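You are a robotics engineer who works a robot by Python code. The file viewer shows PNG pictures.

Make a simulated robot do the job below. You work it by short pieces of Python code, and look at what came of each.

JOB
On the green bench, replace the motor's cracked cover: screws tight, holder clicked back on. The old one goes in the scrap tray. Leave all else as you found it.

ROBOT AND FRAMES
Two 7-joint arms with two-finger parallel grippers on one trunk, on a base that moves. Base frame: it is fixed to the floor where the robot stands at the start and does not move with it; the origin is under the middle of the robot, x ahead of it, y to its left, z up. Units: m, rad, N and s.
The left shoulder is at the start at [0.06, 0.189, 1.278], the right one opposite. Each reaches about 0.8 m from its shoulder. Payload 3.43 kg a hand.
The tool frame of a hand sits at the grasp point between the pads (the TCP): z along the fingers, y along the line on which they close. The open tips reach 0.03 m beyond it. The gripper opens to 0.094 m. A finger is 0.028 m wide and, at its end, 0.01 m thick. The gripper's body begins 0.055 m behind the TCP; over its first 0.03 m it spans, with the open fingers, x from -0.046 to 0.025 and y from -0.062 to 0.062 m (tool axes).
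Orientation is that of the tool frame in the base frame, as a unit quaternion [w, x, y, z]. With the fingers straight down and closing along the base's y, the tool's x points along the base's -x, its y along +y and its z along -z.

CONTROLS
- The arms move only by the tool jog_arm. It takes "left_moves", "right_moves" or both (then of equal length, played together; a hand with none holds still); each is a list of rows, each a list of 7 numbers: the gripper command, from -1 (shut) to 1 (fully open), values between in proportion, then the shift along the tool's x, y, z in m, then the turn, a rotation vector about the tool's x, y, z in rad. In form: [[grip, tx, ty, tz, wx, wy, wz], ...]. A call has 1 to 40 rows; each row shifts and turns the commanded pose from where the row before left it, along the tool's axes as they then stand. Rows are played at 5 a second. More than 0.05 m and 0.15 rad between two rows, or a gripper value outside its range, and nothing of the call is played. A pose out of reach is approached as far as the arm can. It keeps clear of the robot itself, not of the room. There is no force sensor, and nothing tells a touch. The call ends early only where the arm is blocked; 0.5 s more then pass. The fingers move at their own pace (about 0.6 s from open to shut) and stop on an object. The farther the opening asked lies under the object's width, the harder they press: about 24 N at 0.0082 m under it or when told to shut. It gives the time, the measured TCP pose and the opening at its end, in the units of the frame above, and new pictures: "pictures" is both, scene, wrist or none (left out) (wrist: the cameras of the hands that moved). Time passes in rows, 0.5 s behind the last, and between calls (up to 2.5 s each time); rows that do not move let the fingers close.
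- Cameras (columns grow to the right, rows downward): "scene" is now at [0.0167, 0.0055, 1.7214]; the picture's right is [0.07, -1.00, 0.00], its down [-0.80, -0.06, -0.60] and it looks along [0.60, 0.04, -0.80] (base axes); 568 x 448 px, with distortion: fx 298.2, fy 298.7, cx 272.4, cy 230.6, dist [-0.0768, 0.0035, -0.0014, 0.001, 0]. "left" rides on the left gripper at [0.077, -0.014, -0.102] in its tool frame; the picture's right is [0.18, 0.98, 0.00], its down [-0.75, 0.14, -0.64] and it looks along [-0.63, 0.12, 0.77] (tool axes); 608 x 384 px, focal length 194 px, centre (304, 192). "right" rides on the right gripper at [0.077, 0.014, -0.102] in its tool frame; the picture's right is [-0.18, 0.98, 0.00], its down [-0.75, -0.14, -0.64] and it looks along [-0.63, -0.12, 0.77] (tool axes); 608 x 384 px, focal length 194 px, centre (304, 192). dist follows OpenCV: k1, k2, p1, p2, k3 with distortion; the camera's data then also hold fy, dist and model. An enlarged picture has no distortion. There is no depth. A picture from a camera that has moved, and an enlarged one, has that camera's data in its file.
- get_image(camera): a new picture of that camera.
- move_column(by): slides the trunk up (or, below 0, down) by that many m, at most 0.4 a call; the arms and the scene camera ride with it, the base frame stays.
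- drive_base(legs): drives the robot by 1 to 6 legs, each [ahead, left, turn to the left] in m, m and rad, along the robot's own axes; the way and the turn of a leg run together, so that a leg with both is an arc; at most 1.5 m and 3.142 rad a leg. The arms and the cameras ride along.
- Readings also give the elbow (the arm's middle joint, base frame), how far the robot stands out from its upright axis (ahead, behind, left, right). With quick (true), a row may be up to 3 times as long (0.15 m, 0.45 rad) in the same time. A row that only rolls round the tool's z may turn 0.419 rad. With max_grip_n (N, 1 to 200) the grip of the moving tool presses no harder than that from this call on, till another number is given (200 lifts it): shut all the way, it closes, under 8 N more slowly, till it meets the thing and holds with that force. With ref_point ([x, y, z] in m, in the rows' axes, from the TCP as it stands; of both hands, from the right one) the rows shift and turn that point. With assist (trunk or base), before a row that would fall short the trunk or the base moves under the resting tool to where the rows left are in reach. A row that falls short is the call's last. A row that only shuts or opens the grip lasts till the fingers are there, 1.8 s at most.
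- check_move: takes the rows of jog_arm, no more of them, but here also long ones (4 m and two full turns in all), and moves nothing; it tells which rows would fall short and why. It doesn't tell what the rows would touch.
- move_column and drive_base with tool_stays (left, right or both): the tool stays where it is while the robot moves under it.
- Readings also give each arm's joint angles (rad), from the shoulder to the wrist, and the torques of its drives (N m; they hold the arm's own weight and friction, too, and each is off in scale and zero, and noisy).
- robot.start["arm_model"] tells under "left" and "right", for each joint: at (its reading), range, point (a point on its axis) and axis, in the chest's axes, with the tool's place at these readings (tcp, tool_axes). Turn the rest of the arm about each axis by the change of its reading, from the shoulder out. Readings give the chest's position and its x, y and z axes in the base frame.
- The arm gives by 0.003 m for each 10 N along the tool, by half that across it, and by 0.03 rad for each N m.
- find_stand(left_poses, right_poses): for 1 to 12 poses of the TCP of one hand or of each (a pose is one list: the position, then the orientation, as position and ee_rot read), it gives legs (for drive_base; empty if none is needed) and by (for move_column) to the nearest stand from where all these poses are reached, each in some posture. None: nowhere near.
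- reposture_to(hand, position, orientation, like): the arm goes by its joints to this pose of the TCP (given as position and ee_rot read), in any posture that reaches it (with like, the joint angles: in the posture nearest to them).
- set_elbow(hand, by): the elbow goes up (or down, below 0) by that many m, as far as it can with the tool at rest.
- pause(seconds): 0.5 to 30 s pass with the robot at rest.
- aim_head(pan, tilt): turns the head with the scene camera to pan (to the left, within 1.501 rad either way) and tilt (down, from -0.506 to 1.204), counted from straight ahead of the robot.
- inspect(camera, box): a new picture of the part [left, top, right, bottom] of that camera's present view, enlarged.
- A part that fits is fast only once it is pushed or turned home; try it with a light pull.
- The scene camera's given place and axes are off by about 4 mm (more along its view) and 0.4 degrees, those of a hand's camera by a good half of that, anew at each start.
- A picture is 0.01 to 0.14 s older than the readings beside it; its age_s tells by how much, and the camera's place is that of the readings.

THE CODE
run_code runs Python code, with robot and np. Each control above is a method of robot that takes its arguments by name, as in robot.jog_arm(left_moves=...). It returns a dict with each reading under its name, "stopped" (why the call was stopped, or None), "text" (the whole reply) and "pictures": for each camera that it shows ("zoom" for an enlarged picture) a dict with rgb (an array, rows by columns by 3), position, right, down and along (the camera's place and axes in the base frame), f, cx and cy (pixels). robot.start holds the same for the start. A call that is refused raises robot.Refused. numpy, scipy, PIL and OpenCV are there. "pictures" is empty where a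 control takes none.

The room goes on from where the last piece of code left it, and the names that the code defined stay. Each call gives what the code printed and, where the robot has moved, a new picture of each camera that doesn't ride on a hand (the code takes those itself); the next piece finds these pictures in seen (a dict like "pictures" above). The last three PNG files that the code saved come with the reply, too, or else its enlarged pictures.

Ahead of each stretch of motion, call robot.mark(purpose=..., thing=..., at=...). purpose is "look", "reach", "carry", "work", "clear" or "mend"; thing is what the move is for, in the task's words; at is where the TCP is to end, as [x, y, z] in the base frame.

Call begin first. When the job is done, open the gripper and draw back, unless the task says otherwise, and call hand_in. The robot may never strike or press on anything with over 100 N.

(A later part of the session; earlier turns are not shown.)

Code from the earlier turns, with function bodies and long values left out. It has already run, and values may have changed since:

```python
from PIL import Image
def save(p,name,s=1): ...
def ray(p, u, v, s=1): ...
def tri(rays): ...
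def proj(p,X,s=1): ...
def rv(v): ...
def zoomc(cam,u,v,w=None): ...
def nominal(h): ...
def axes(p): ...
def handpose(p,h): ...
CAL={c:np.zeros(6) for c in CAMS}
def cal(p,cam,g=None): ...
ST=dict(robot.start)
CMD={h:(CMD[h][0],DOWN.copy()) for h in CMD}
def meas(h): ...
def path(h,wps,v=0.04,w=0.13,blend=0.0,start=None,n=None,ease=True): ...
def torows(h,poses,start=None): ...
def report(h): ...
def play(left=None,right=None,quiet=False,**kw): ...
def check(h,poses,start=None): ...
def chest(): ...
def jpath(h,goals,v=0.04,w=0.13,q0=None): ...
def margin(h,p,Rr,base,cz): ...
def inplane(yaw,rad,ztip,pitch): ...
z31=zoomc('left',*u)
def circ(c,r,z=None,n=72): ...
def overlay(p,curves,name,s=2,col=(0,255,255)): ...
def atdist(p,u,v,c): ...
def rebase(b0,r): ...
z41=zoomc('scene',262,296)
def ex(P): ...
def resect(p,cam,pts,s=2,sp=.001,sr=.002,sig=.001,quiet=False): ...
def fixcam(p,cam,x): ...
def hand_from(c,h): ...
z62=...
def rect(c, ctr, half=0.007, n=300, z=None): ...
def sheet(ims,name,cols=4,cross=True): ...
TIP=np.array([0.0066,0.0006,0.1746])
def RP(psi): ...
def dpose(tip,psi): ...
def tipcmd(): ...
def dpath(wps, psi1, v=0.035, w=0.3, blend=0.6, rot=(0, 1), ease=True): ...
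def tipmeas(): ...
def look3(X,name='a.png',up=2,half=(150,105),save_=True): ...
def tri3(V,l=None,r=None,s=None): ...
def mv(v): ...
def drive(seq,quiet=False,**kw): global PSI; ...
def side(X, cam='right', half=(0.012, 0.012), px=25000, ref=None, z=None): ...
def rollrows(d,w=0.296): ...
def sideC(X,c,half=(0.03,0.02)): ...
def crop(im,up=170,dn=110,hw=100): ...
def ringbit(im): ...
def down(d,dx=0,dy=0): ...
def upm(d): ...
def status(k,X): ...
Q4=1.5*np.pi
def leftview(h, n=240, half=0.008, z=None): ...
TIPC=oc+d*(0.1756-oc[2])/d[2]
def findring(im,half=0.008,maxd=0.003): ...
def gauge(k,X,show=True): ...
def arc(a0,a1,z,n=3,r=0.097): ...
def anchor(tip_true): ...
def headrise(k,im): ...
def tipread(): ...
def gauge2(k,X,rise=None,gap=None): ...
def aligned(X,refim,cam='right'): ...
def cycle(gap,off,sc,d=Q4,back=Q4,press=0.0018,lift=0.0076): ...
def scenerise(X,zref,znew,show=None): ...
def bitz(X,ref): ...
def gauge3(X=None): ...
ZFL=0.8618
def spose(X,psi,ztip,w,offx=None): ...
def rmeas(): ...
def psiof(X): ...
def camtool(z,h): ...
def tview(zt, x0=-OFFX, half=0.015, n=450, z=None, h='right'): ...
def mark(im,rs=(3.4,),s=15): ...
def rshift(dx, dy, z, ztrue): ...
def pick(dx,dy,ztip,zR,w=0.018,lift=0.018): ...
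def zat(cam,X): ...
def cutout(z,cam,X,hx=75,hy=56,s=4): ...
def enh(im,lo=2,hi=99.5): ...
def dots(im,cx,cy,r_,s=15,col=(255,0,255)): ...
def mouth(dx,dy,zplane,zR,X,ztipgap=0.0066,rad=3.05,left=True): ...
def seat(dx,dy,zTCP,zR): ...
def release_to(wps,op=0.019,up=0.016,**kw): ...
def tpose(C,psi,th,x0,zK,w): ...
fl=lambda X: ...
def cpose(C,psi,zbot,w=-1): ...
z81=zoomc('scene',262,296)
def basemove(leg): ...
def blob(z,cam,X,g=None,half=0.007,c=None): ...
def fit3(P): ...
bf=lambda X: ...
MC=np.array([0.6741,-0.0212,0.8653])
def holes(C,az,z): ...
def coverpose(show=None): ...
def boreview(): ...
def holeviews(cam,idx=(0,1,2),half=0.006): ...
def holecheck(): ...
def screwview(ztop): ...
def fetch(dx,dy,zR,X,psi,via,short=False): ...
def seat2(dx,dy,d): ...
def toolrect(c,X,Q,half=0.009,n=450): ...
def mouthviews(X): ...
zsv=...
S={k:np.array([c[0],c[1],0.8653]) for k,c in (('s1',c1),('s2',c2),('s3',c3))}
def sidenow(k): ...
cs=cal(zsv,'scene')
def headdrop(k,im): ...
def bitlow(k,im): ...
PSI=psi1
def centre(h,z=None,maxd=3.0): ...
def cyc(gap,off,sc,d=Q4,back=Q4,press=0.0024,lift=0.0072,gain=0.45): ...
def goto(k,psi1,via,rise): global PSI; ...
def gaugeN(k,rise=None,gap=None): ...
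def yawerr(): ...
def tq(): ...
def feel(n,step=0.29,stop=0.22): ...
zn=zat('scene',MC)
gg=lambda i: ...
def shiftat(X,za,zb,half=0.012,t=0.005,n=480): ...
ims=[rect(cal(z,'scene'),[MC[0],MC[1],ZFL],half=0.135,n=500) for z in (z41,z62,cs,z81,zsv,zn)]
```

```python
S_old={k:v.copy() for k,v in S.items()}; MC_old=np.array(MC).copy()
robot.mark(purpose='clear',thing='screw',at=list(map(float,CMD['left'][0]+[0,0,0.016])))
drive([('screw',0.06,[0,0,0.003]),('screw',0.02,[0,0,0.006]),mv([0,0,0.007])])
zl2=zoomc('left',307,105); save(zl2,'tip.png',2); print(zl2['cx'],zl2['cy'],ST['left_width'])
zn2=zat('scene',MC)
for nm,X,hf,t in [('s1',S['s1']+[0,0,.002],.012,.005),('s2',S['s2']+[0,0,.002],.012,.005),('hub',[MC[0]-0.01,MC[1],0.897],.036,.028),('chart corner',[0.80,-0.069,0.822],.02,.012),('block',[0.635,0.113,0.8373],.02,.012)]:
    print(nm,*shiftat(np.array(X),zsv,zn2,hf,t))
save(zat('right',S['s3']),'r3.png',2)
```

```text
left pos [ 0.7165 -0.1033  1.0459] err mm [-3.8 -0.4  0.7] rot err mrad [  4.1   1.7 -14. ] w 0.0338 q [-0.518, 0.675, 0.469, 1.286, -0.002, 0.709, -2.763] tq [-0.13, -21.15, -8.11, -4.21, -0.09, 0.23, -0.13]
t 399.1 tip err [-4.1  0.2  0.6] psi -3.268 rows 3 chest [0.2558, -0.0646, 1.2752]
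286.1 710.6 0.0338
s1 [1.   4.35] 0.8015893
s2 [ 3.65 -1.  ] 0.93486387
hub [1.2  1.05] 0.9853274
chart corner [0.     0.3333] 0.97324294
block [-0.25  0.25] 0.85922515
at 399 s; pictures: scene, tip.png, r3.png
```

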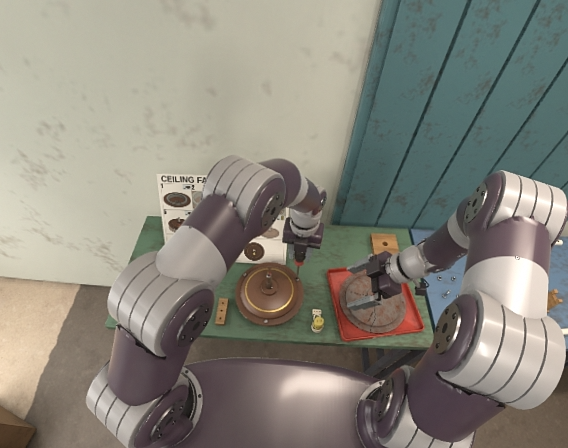

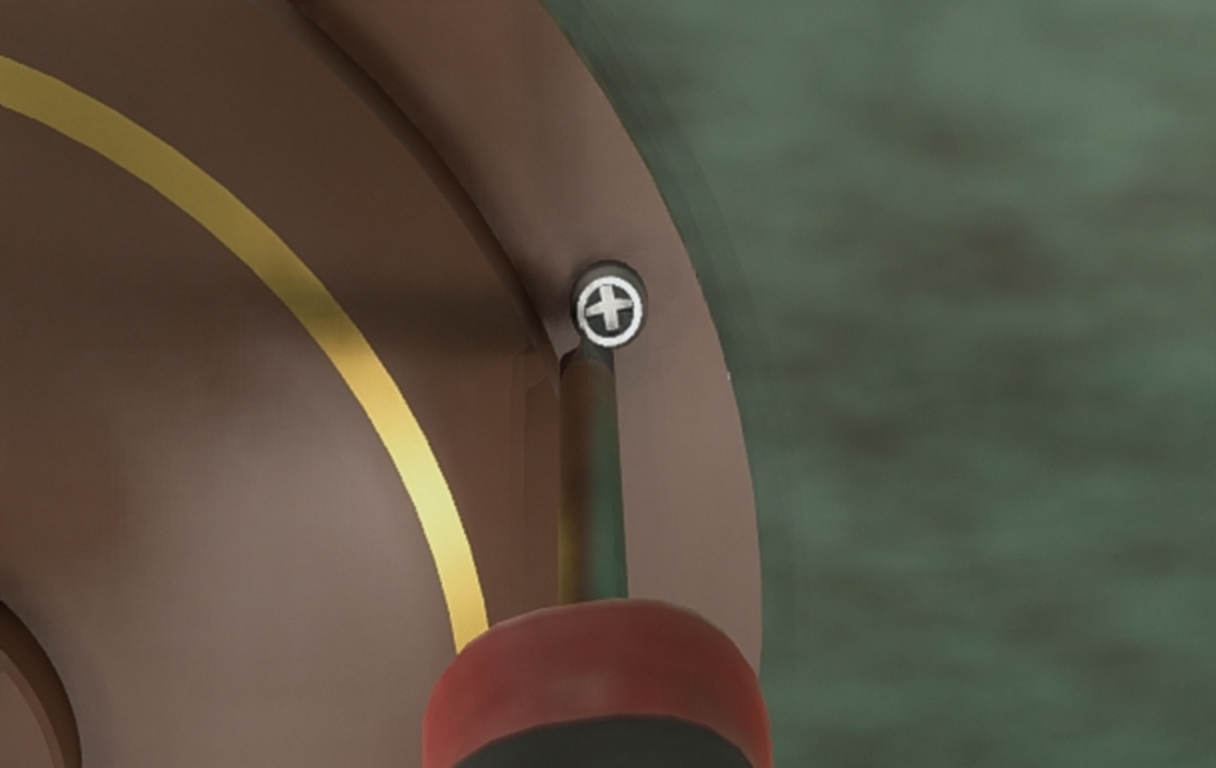

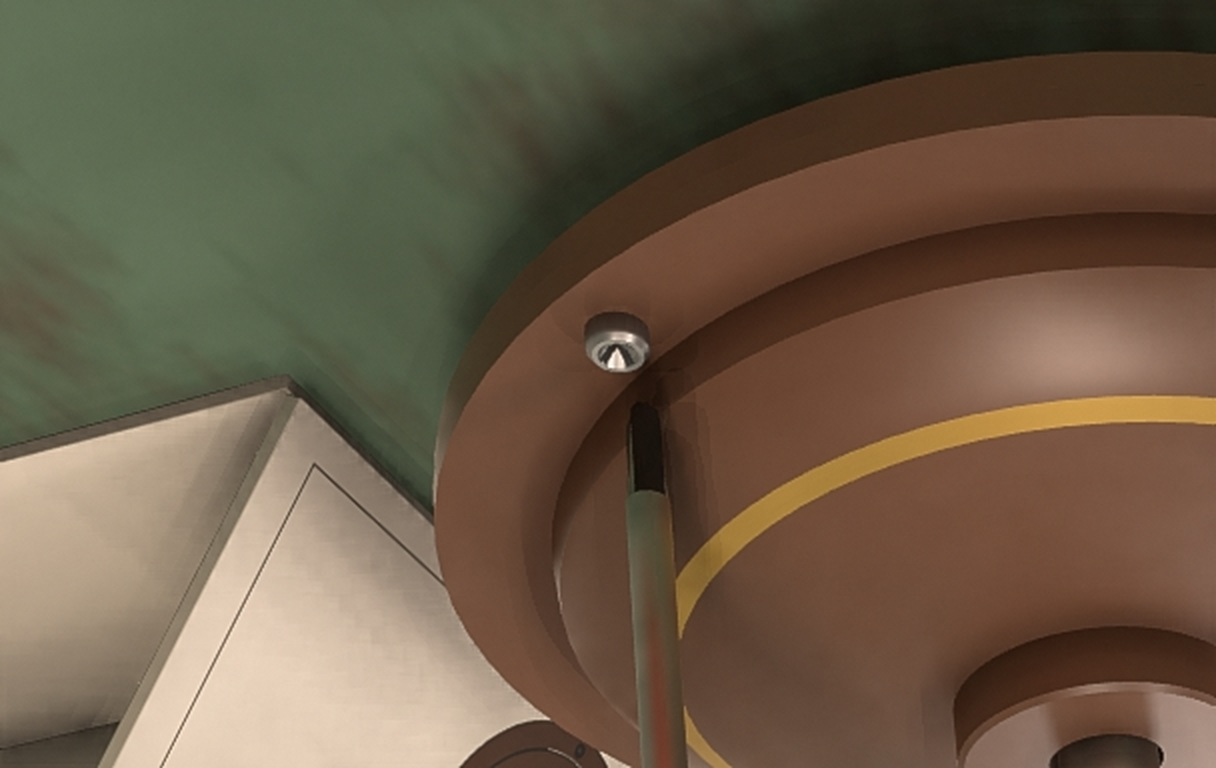

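```python
zr3=zat('right',S['s3']); zr3b=zat('right',S['s3']+[0,0,0.055]); zs3b=zat('scene',S['s3']+[0,0,0.04])
a=Image.fromarray(zl2['rgb'][110:230,240:360]).resize((720,720),Image.LANCZOS); b=Image.fromarray(z31['rgb'][50:170,250:370]).resize((720,720),Image.LANCZOS)
Image.fromarray(np.hstack([np.array(a),np.array(b)])).save('tip.png')
save(zr3b,'r3.png',2); save(zs3b,'s3.png',2)
```

```text
at 399 s; pictures: tip.png, r3.png, s3.png
```

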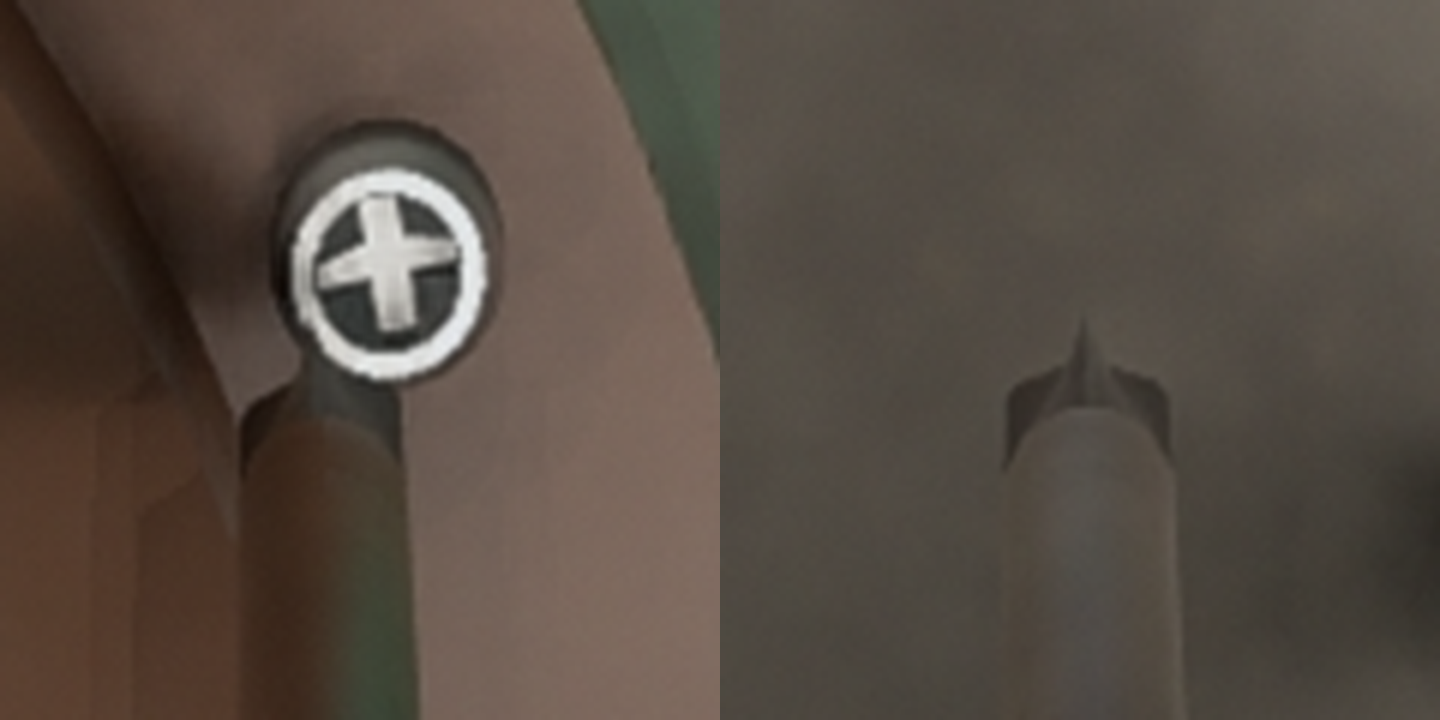

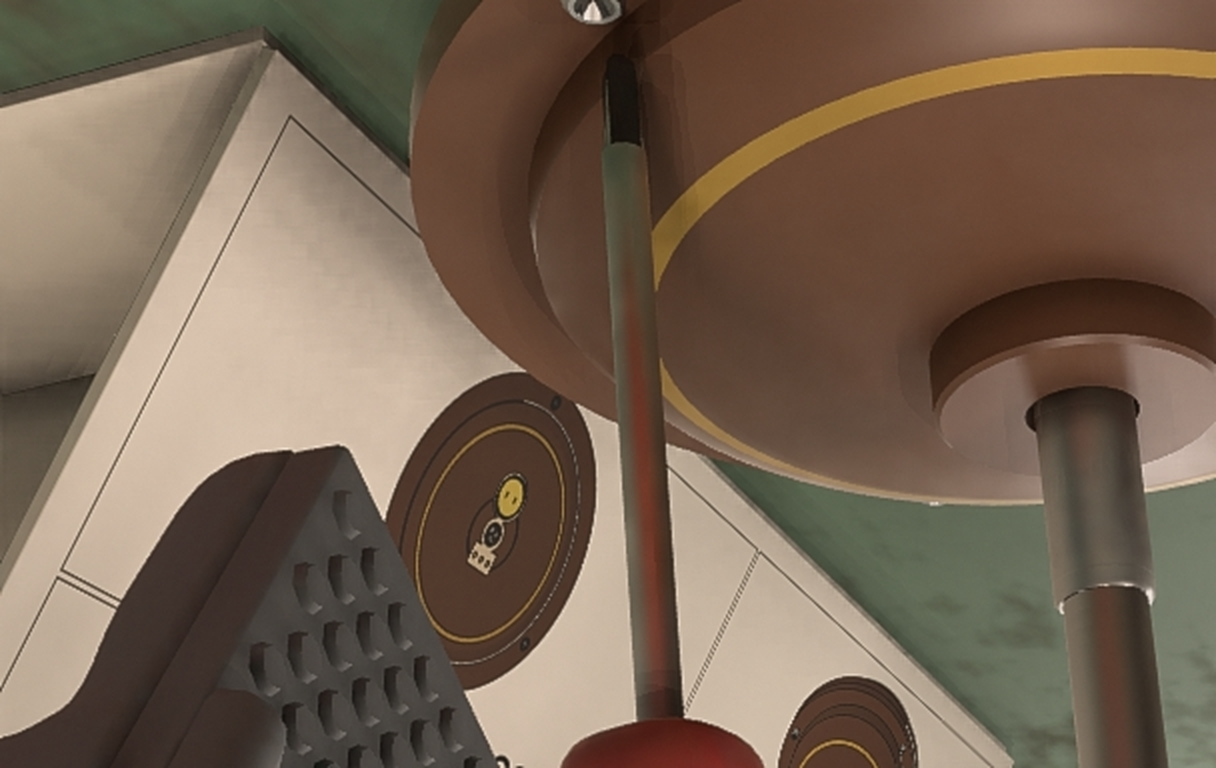

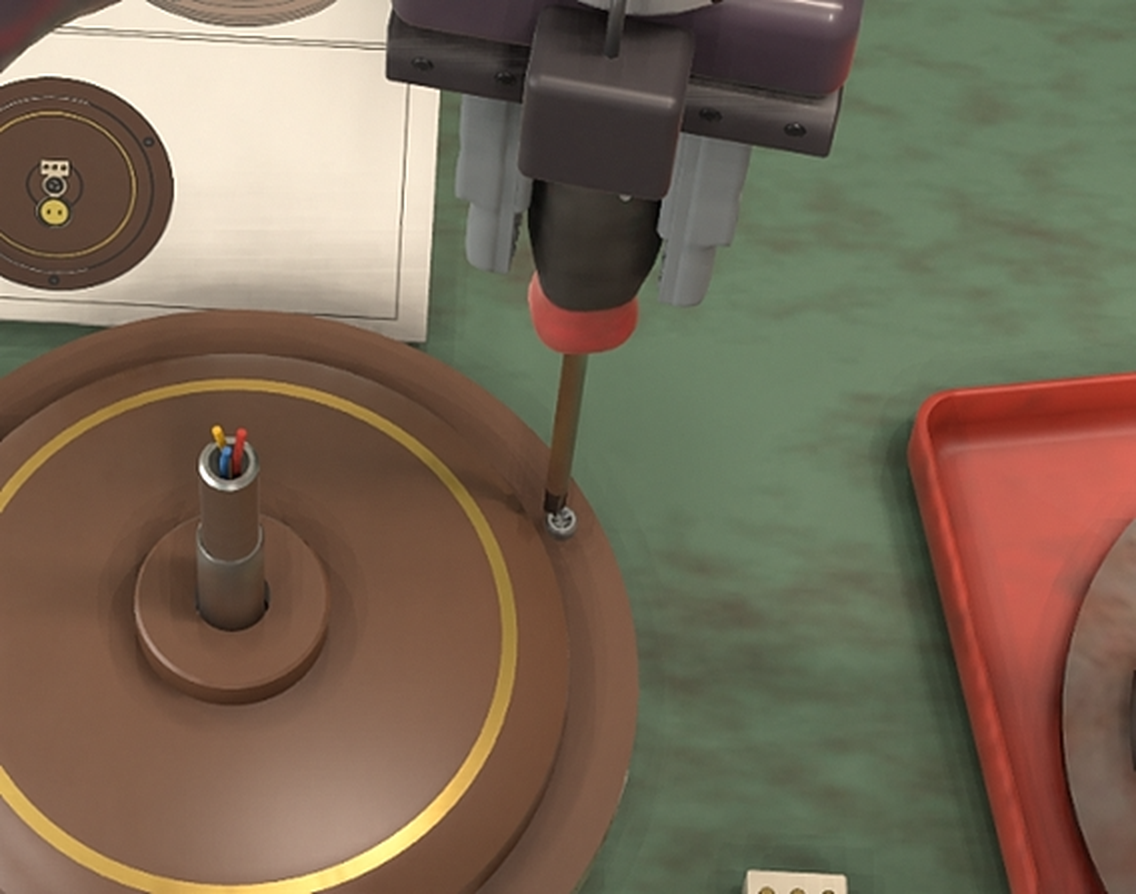

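```python
S['s1']=S_old['s1']+[0.0012,0.0041,0]; S['s2']=S_old['s2']+[0.0038,-0.0011,0]; S['s3']=S_old['s3']+[-0.0016,-0.0009,0]; MC=MC_old+np.r_[0.0013,0.0008,np.zeros(len(MC_old)-2)]
cl=cal(zl2,'left'); cr=cal(zr3,'right'); crb=cal(zr3b,'right'); cs3=cal(zs3b,'scene')
def fixpx(c,X,uv):
    q=dict(c); p=proj(c,[X])[0]; q['cx']=c['cx']+uv[0]-p[0]; q['cy']=c['cy']+uv[1]-p[1]; print('fix',np.round(np.array(uv)-p,1)); return q,np.array(uv)-p
px=lambda u,v,s,o=(0,0):((u+.5)/s-.5+o[0],(v+.5)/s-.5+o[1])
cl,_=fixpx(cl,S['s3'],px(390,274,6,(240,110)))
cr,dr=fixpx(cr,S['s3'],px(617,354,2)); crb=dict(crb); crb['cx']+=dr[0]; crb['cy']+=dr[1]
cs3,_=fixpx(cs3,S['s3'],px(561,521,2))
def plane(c,a,b): o,d1=ray(c,*a); _,d2=ray(c,*b); n=np.cross(d1,d2); return n/np.linalg.norm(n),o
pls=[plane(cl,px(322,480,6,(240,110)),px(593,598,2)),plane(crb,px(623,145,2),px(660,715,2)),plane(cs3,px(557,492,2),px(576,356,2))]
def axis_at(z,pl):
    A=np.array([n[:2] for n,o in pl]); b=np.array([n@o-n[2]*z for n,o in pl]); x=np.linalg.lstsq(A,b,rcond=None)[0]; return np.r_[x,z],A@x-b
ph,Qh=handpose(zl2,'left'); pm,Qm=meas('left')
for z in (0.872,0.88,0.93):
    X,res=axis_at(z,pls); print(z,X.round(4),(res*1000).round(2))
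Xa,_=axis_at(0.872,pls); Xb,_=axis_at(0.93,pls); ax=(Xa-Xb)/np.linalg.norm(Xa-Xb); print('axis tool',Qm.T@ax,Qh.T@ax)
o,d=ray(cr,*px(644,402,2)); Xt,e=tri([(o,d),(Xa,ax)]); print('tip',Xt,e)
# the tip in the frame used by leftview
t_,A_=nominal('left'); C=CAL['left']; Ac=A_@rv(C[3:]); tc=t_+A_@C[:3]
Xc=axes(cl).T@(Xt-cl['position']); Xc2=Xc.copy(); Xc2[0]+=_[0]*0 if False else 0
uv=proj(cl,[Xt])[0]; dcam=np.array([(uv[0]-zl2['cx'])/zl2['f'],(uv[1]-zl2['cy'])/zl2['f'],1])*Xc[2]; print('TIPC new',tc+Ac@dcam,'old',TIPC, 'uv',uv)
print('by pose',Qm.T@(Xt-pm),Qh.T@(Xt-ph))
```

```text
fix [-1.4 -7. ]
fix [-1.4 -9.1]
fix [0.2 1.3]
0.872 [ 0.7199 -0.1031  0.872 ] [-0.15 -0.03 -0.14]
0.88 [ 0.7198 -0.1031  0.88  ] [-0.15 -0.03 -0.14]
0.93 [ 0.7193 -0.1031  0.93  ] [-0.14 -0.03 -0.13]
axis tool [0.012  0.0019 0.9999] [ 0.0087 -0.0002  1.    ]
tip [ 0.7197 -0.103   0.8721] [0.0002 0.0002]
TIPC new [ 0.0037 -0.0003  0.1737] old [0.0066 0.0005 0.1756] uv [293.0931 174.2416]
by pose [ 0.0035 -0.      0.1738] [0.0025 0.0002 0.1727]
at 399 s; pictures: none, as the robot has not moved
```

```python
TIP_old=TIP.copy(); TIPC_old=TIPC.copy()
TIP=np.array([0.0036,-0.0002,0.1729]); TIPC=np.array([0.0037,-0.0003,0.1737])
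print(tipread(), PSI)
anchor(tipread())
P=dpath([tipcmd()+[0,0,0.012],np.array([0.729,-0.065,0.905]),np.array([0.731,0.03,0.905]),S['s2']+[0,0,0.024],S['s2']+[0,0,0.00245+0.0045]],1.60,rot=(0.0,0.9),w=0.36)
txt=robot.check_move(left_moves=torows('left',P))['text']; print(txt[:200],len(P))
if 'every row' in txt:
    robot.mark(purpose='reach',thing='screw',at=list(map(float,P[-1][0]))); play(left=P,quick=True); PSI=1.60
    LOG=[]; g=gaugeN('s2',rise=2.45); Image.fromarray(np.hstack(LOG)).resize((400,1040)).save('g.png'); save(zoomc('left',307,105),'tip.png',2)
```

```text
[ 0.7203 -0.1028  0.8724] -3.267611019615311
every row is in reach 17
left pos [0.7262 0.0657 1.0449] err mm [ 1.  -0.2 -0.3] rot err mrad [  0.   -2.8 -17.9] w 0.0338 q [-0.143, 0.522, 0.562, 1.471, 0.002, 0.581, 1.723] tq [-0.01, -19.68, -7.34, -3.13, -0.15, 0.11, -0.11]
t 403.0 chest [0.2582, -0.0643, 1.2741]
s2 rise 2.45 (dx 0.0 m 0.00) bit z 7.1/7.3 gap 4.69 off [-0.3  -0.04] sc 2.9 psi 1.60 t 403.0
at 403 s; pictures: scene, g.png, tip.png
```

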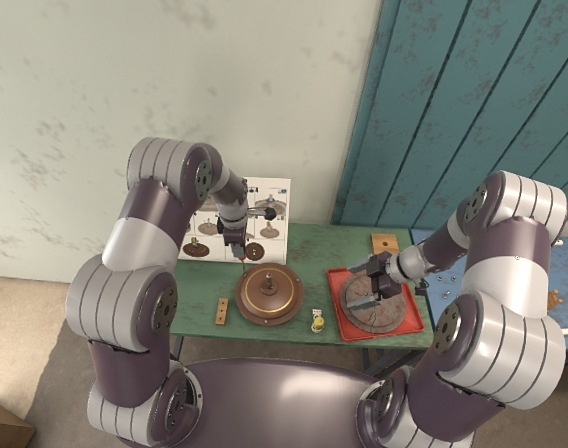

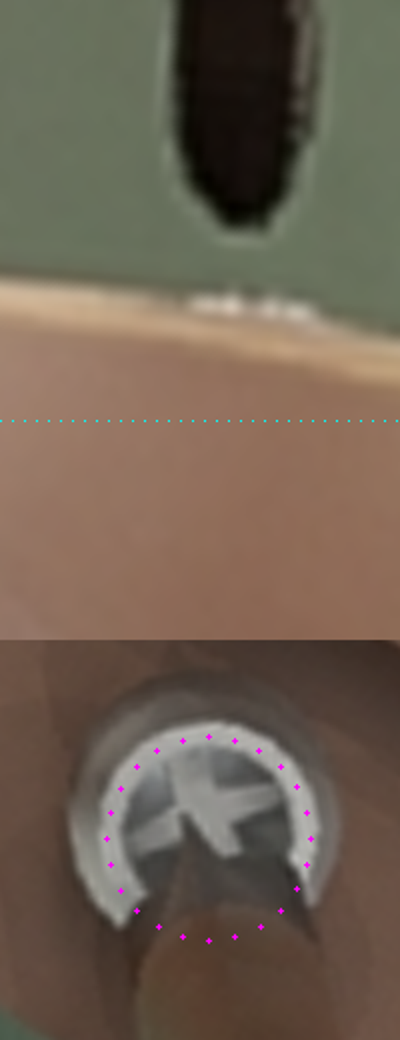

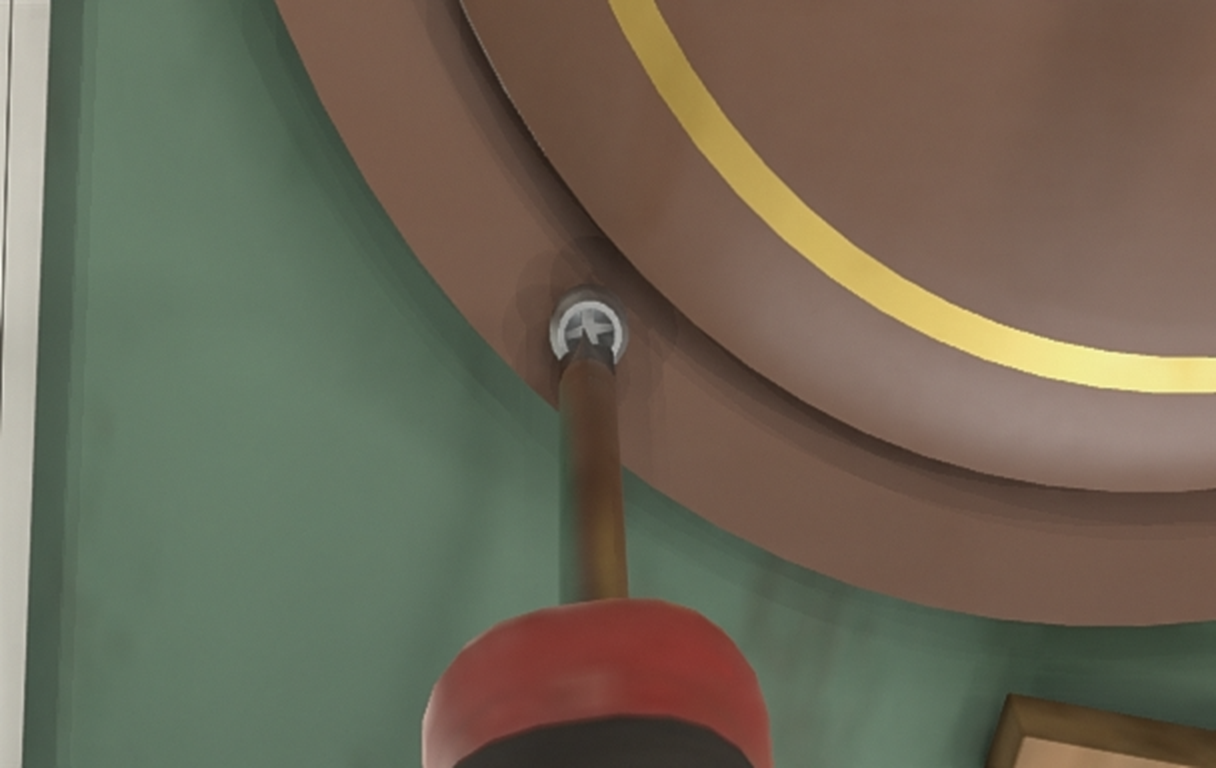

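```python
robot.mark(purpose='work',thing='screw',at=list(map(float,dpose(S['s2']+[0,0,0.0],PSI)[0])))
rs,gap,off,sc=g
drive([('screw',0.12,[off[0]*0.7,off[1]*0.7,-(gap/1000+0.0005)]),mv([0,0,-0.0017-0.003]),('roll',-4.12)]+upm(0.0078),quiet=True)
rise2=2.45-4.0*0.8/(2*np.pi)
g=gaugeN('s2',rise=rise2)
Image.fromarray(np.hstack(LOG)).resize((400*len(LOG),1040)).save('g.png')
```

```text
s2 rise 1.94 (dx 0.0 m 0.00) bit z 4.9/4.9 gap 2.97 off [-1.21 -0.8 ] sc 2.4 psi -2.40 t 407.2
at 407 s; pictures: scene, g.png
```

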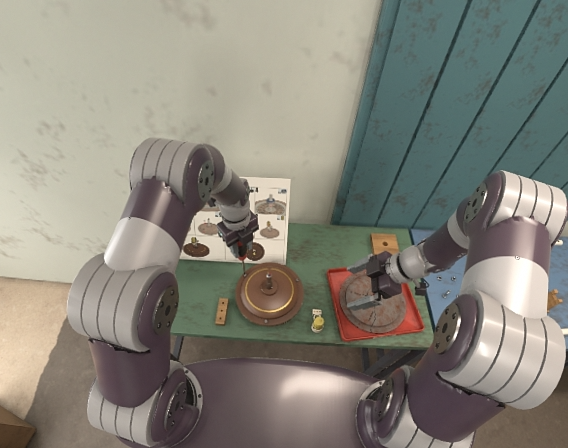

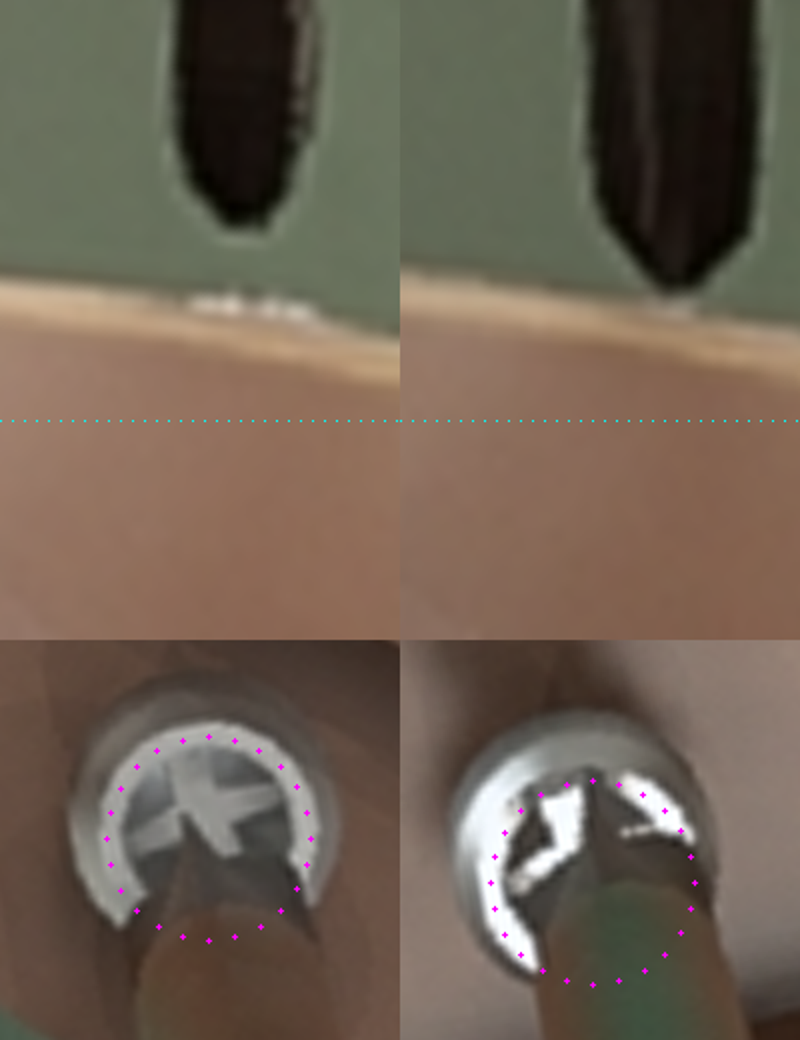

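```python
rs,gap,off,sc=g
cyc(gap,off,sc,press=0.003,lift=0.0078,gain=0.35)
rise2-=0.58
g=gaugeN('s2',rise=rise2)
try: print('scene rise',scenerise(S['s2']+[0,0,0.003],zn2,zat('scene',S['s2']),show='sr.png'))
except Exception as e: print(e)
Image.fromarray(np.hstack(LOG)).resize((400*len(LOG),1040)).save('g.png')
```

```text
s2 rise 1.36 (dx 0.0 m 0.00) bit z 4.4/3.1 gap 2.62 off [0.27 1.83] sc 3.0 psi -2.40 t 415.3
scene rise (np.float64(-1.0258747051725432), array([-0.5333, -0.2   ]), np.float32(0.9875536))
at 415 s; pictures: scene, sr.png, g.png
```

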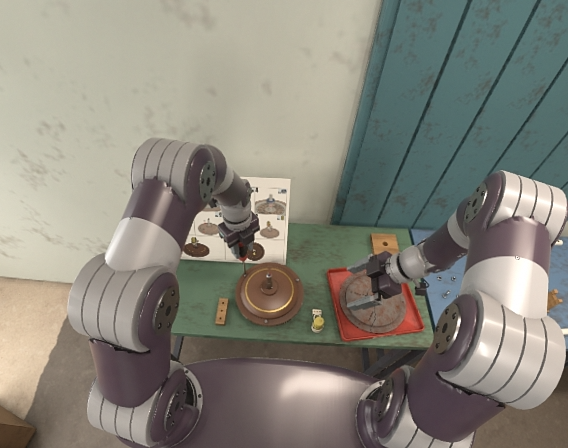

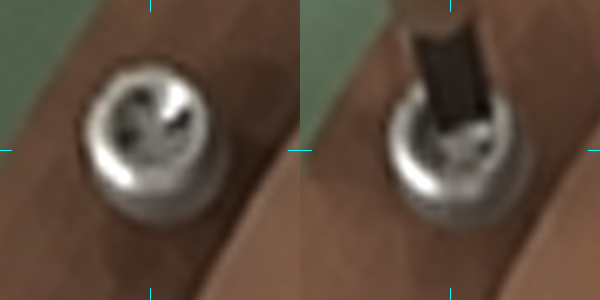

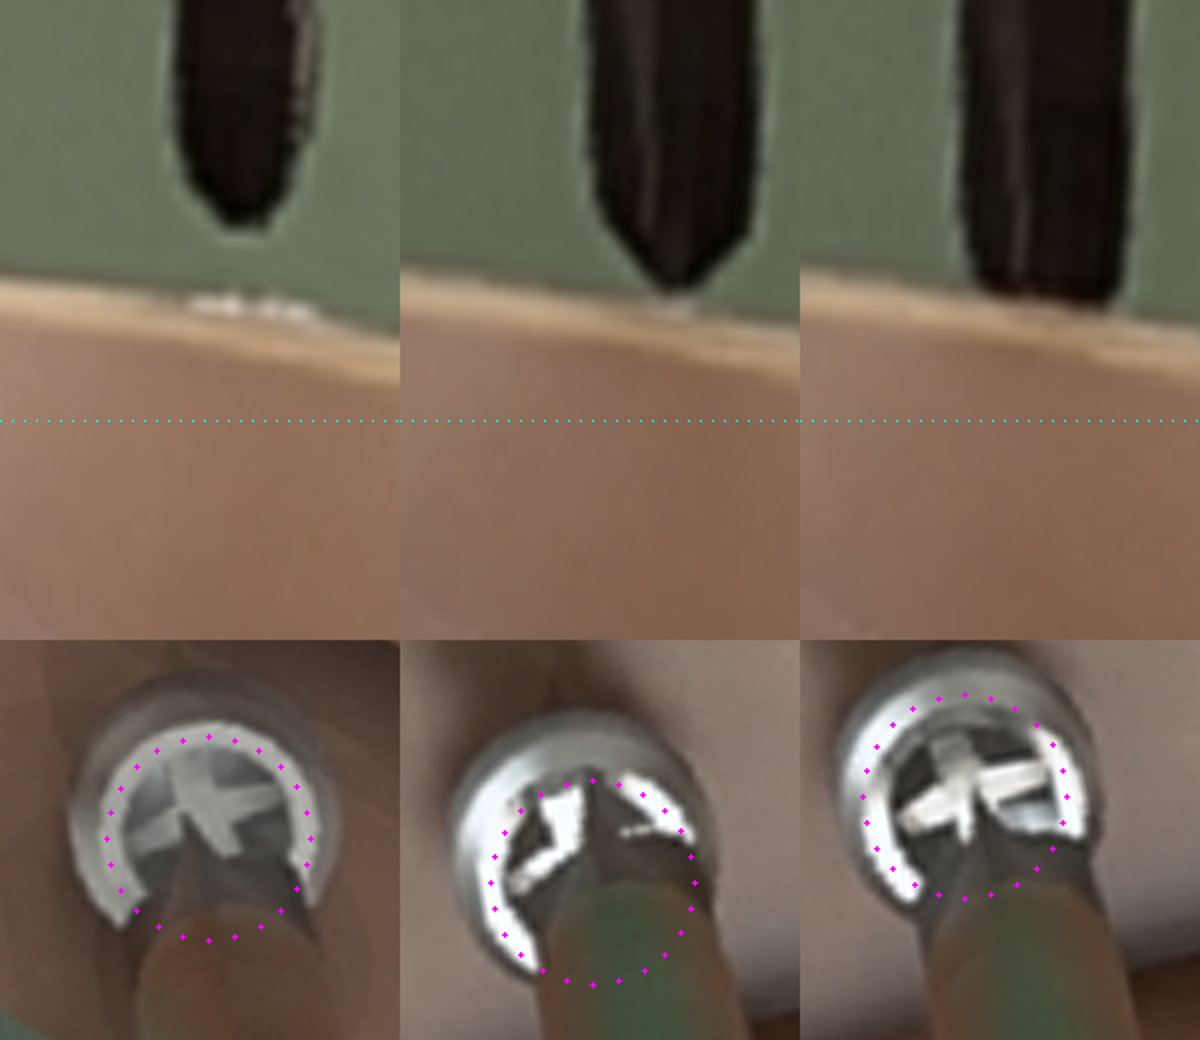

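```python
rs,gap,off,sc=g
cyc(2.2,off,sc,press=0.003,lift=0.0080,gain=0.35)
rise2-=0.58
gp=(tipread()[2]-0.8653)*1000+0.8-rise2
g=gaugeN('s2',rise=rise2,gap=gp)
print('scene rise',scenerise(S['s2']+[0,0,0.003],zn2,zat('scene',S['s2']),show='sr.png'))
Image.fromarray(np.hstack(LOG[-3:])).resize((400*3,1040)).save('g.png')
```

```text
s2 rise 0.78 (dx 0.0 m 0.00) bit z 6.1/5.8 gap 5.23 off [-0.25 -0.37] sc 3.1 psi -2.40 t 423.3
scene rise (np.float64(-1.438078715642146), array([-0.7333, -0.3333]), np.float32(0.98385435))
at 423 s; pictures: scene, sr.png, g.png
```

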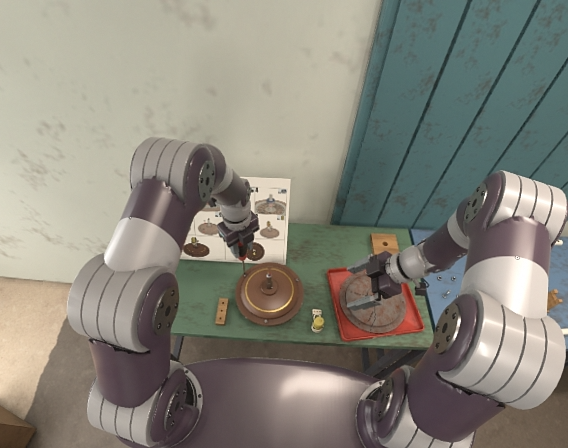

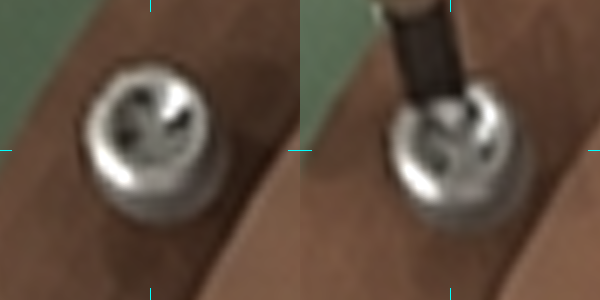

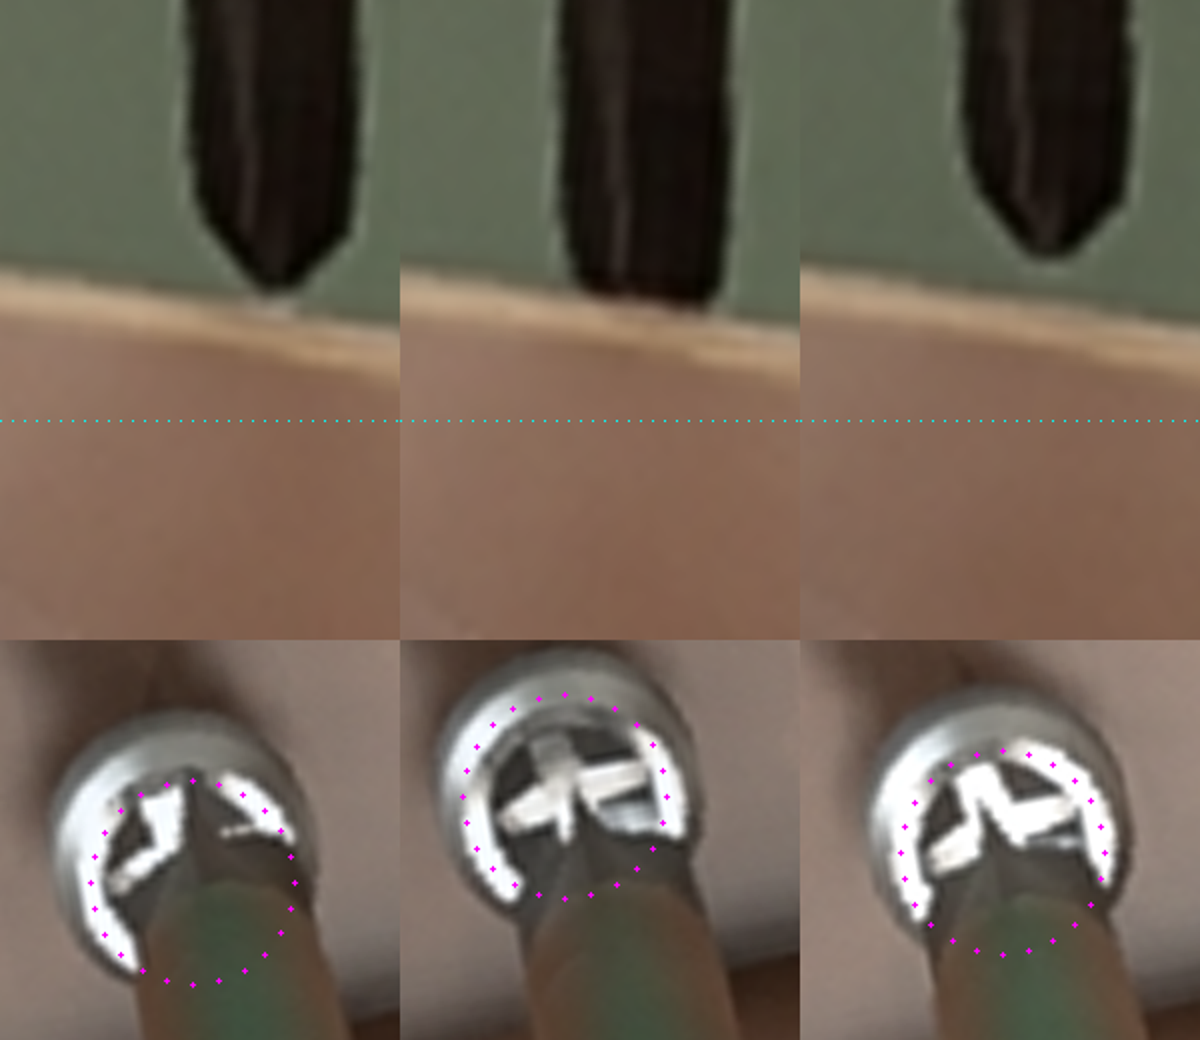

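```python
rs,gap,off,sc=g
cyc(4.8,off,sc,press=0.0032,lift=0,gain=0.35)
print('tq7',tq(),'w',ST['left_width'],'tip z',(tipmeas()[2]-0.8653)*1000,(tipread()[2]-0.8653)*1000,'cmd',(tipcmd()[2]-0.8653)*1000, ST['left_joint torques'])
print('scene rise',scenerise(S['s2']+[0,0,0.003],zn2,zat('scene',S['s2']),show='sr.png'))
save(zoomc('left',307,105),'tip.png',2)
```

```text
tq7 -0.09 w 0.0336 tip z -1.7143817325291355 -2.5984718404331586 cmd -5.111725877051665 [-0.34, -16.42, -5.95, -2.75, -0.06, -0.32, -0.09]
scene rise (np.float64(-2.3160755140753357), array([-1.2   , -0.4667]), np.float32(0.96080315))
at 431 s; pictures: scene, sr.png, tip.png
```

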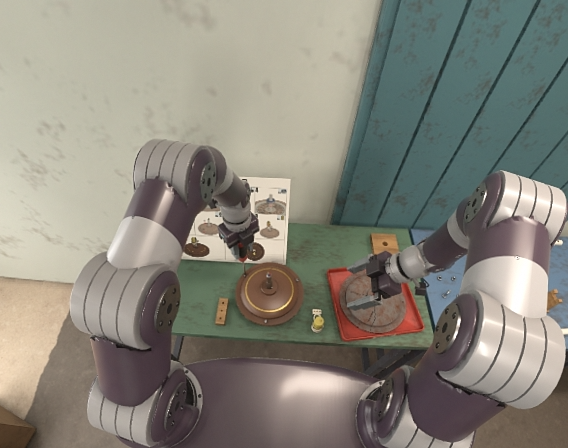

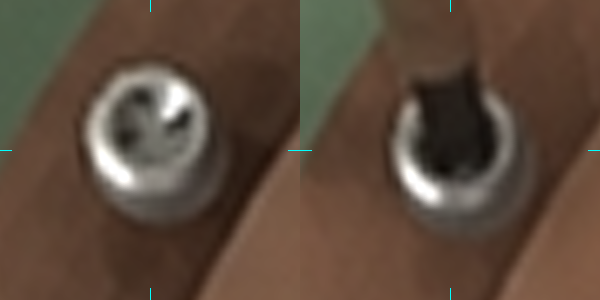

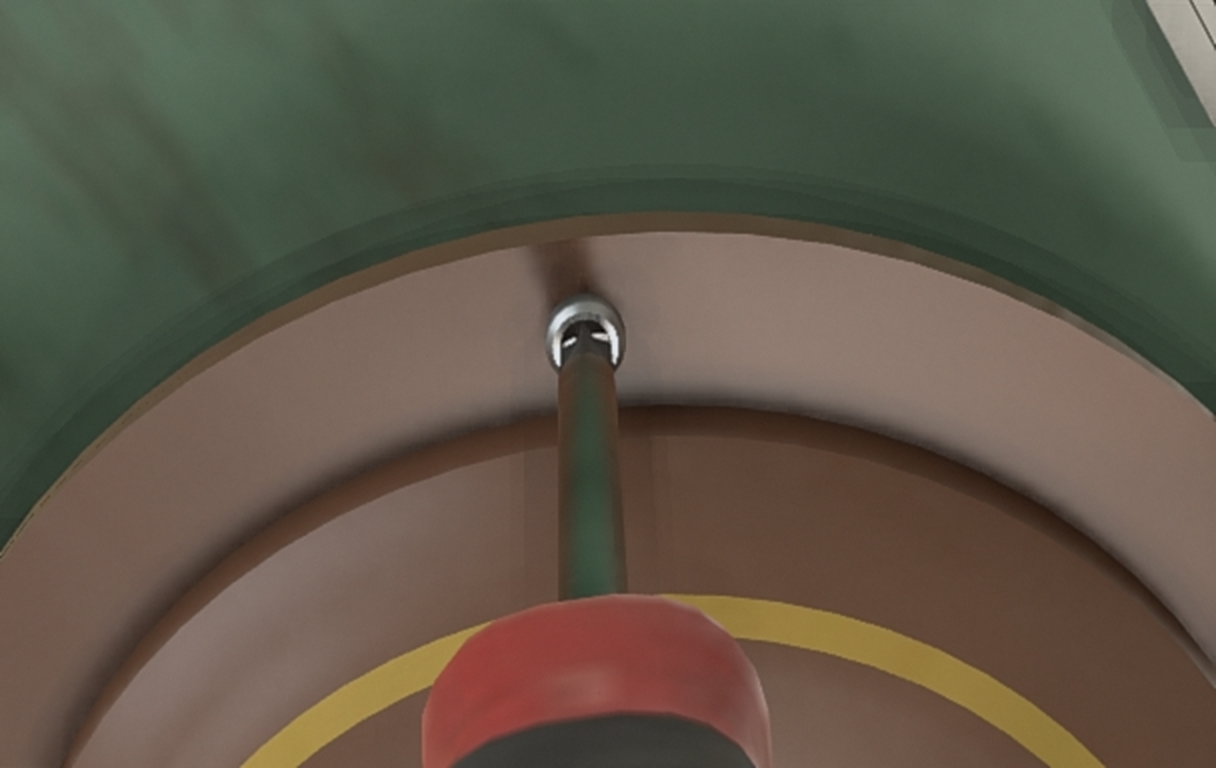

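```python
drive(upm(0.0085)+[('roll',Q4)],quiet=True)
rise2=0.15
gp=(tipread()[2]-0.8653)*1000+0.6-rise2
g=gaugeN('s2',rise=rise2,gap=gp)
Image.fromarray(np.hstack(LOG[-2:])).resize((400*2,1040)).save('g.png')
```

```text
s2 rise 0.15 (dx 0.0 m 0.00) bit z 4.3/3.4 gap 3.24 off [ 0.17 -0.34] sc 3.0 psi 2.31 t 435.4
at 435 s; pictures: scene, g.png
```

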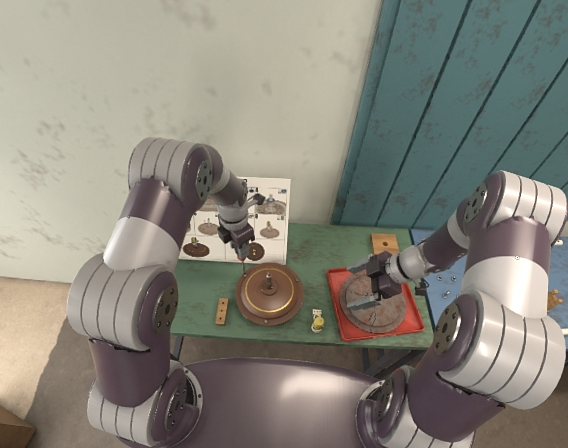

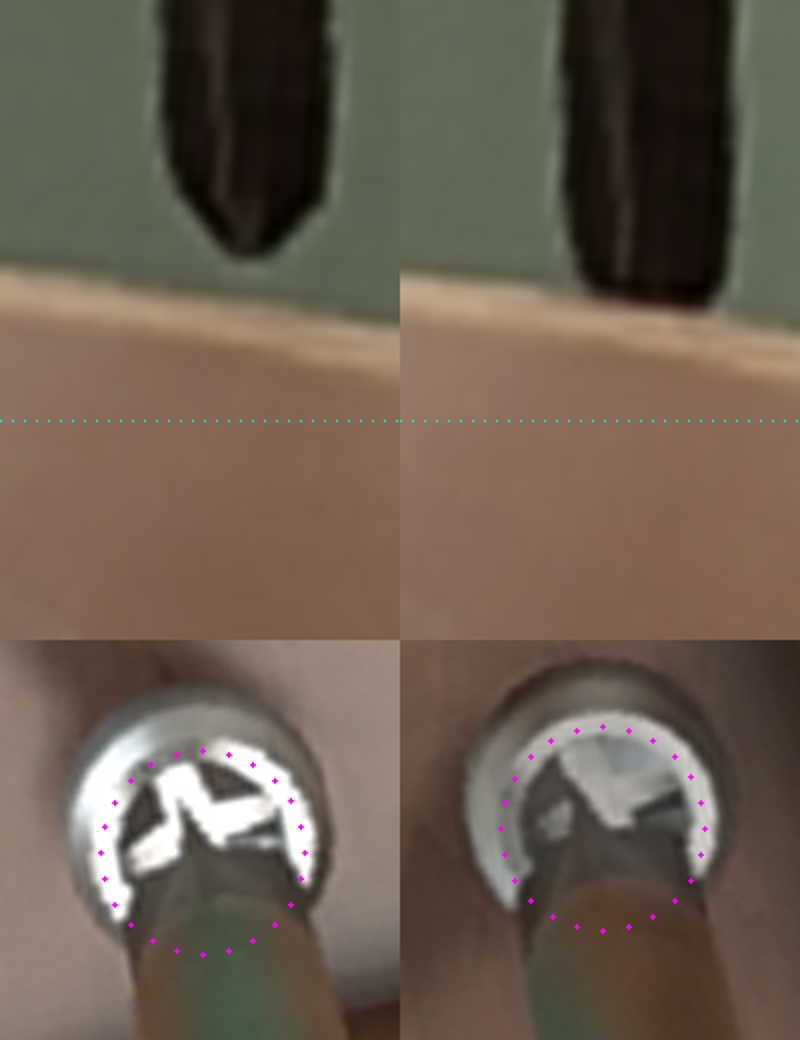

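```python
robot.mark(purpose='work',thing='screw',at=list(map(float,dpose(S['s2']+[0,0,-0.002],PSI)[0])))
drive([('screw',0.10,[0.0001,-0.0002,-0.0045]),mv([0,0,-0.004]),('screw',-0.15,[0,0,-0.0025]),('screw',-0.29,[0,0,-0.0008]),('screw',-0.29,[0,0,0])],quiet=True)
def st(): print('psi %.2f tq7 %.2f yaw err %.3f w %.4f tip z %.1f cmd %.1f tq2 %.1f'%(PSI,tq(),yawerr(),ST['left_width'],(tipmeas()[2]-0.8653)*1000,(tipcmd()[2]-0.8653)*1000,ST['left_joint torques'][1]))
st()
def feel2(lim=-0.56,psimin=-2.9,big=0.58):
    while tq()>lim and PSI>psimin+0.1:
        d=big if tq()>-0.2 else (0.29 if tq()>-0.47 else 0.2); d=min(d,PSI-psimin)
        drive([('screw',-d/2,[0,0,0])]*2 if d>0.296 else [('screw',-d,[0,0,0])],quiet=True); st()
feel2()
save(zoomc('left',307,105),'tip.png',2)
```

```text
psi 1.68 tq7 -0.10 yaw err -0.011 w 0.0336 tip z -3.4 cmd -8.4 tq2 -11.8
psi 1.10 tq7 -0.15 yaw err -0.011 w 0.0336 tip z -2.4 cmd -8.4 tq2 -12.7
psi 0.52 tq7 -0.11 yaw err -0.009 w 0.0340 tip z -2.7 cmd -8.4 tq2 -12.4
psi -0.06 tq7 -0.10 yaw err -0.002 w 0.0340 tip z -3.9 cmd -8.4 tq2 -11.5
psi -0.64 tq7 -0.35 yaw err 0.001 w 0.0340 tip z -3.8 cmd -8.4 tq2 -11.7
psi -0.93 tq7 -0.42 yaw err 0.006 w 0.0340 tip z -3.0 cmd -8.4 tq2 -12.5
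psi -1.22 tq7 -0.46 yaw err 0.009 w 0.0340 tip z -2.5 cmd -8.4 tq2 -12.5
psi -1.51 tq7 -0.56 yaw err 0.015 w 0.0339 tip z -3.9 cmd -8.4 tq2 -11.9
at 442 s; pictures: scene, tip.png
```

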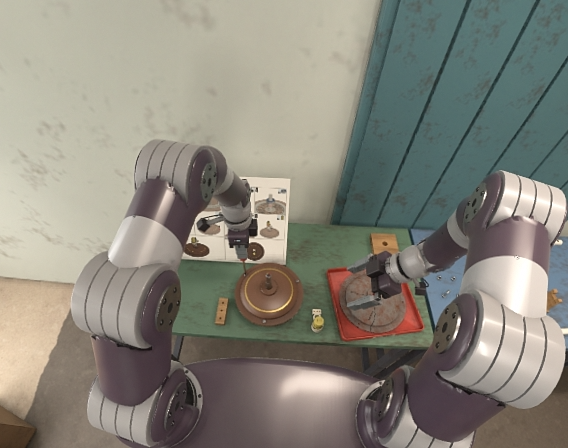

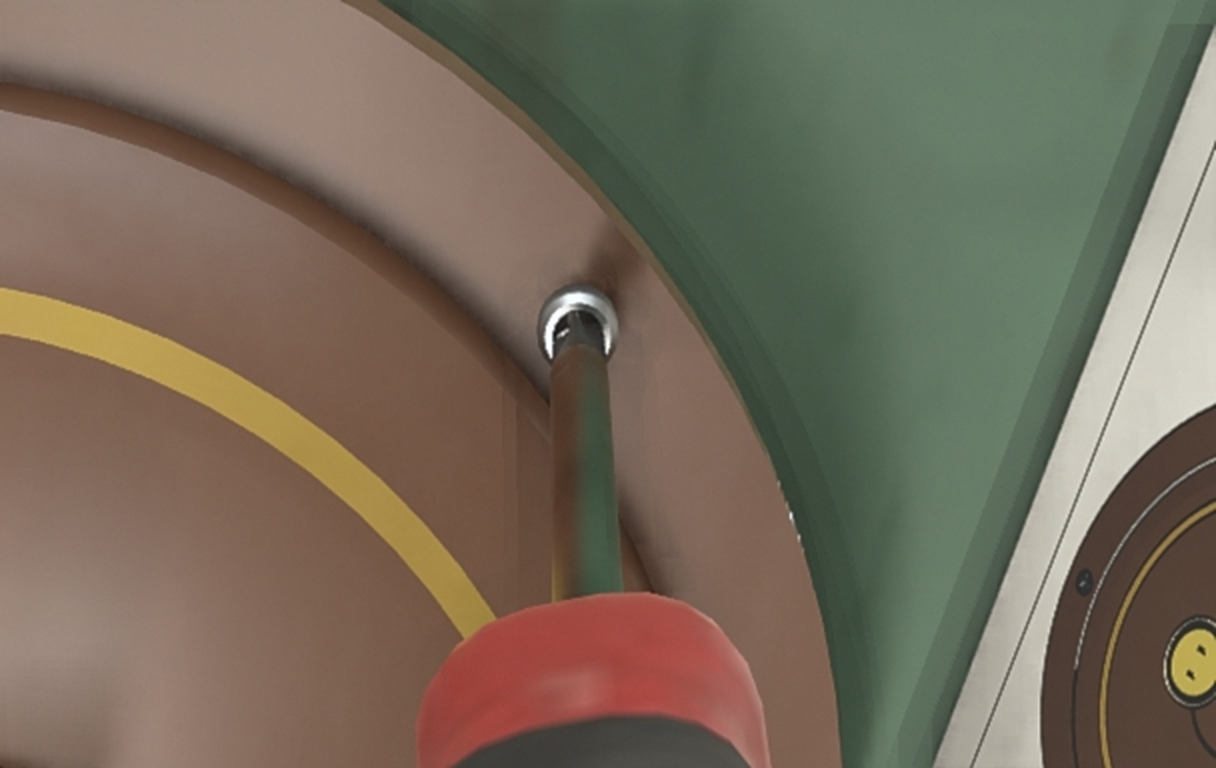

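```python
def motorshift(zref):
    z=zat('scene',MC); a,_=shiftat(S['s1']+[0,0,.002],zref,z,.012,.005); b,_=shiftat(S['s3'],zref,z,.012,.005); c,_=shiftat(np.array([0.635,0.113,0.8373]),zref,z,.02,.012)
    return (a-c).round(2),(b-c).round(2),z
zm0=zat('scene',MC); print('vs zn2',motorshift(zn2)[:2])
for i in range(2):
    drive([('screw',-0.18,[0,0,-0.0006])],quiet=True); st(); a,b,_=motorshift(zm0); print(a,b)
    if np.linalg.norm(a)>0.7 or np.linalg.norm(b)>0.7 or tq()<-0.69: break
save(zoomc('left',307,105),'tip.png',2)
```

```text
vs zn2 (array([-1.2 ,  4.65]), array([-4.7 , -0.65]))
psi -1.69 tq7 -0.51 yaw err 0.014 w 0.0335 tip z -4.2 cmd -9.0 tq2 -12.0
[-0.02  0.08] [-0.02 -0.02]
psi -1.87 tq7 -0.48 yaw err 0.009 w 0.0330 tip z -4.7 cmd -9.6 tq2 -12.4
[-0.87  4.12] [-4.07 -0.48]
at 444 s; pictures: scene, tip.png
```

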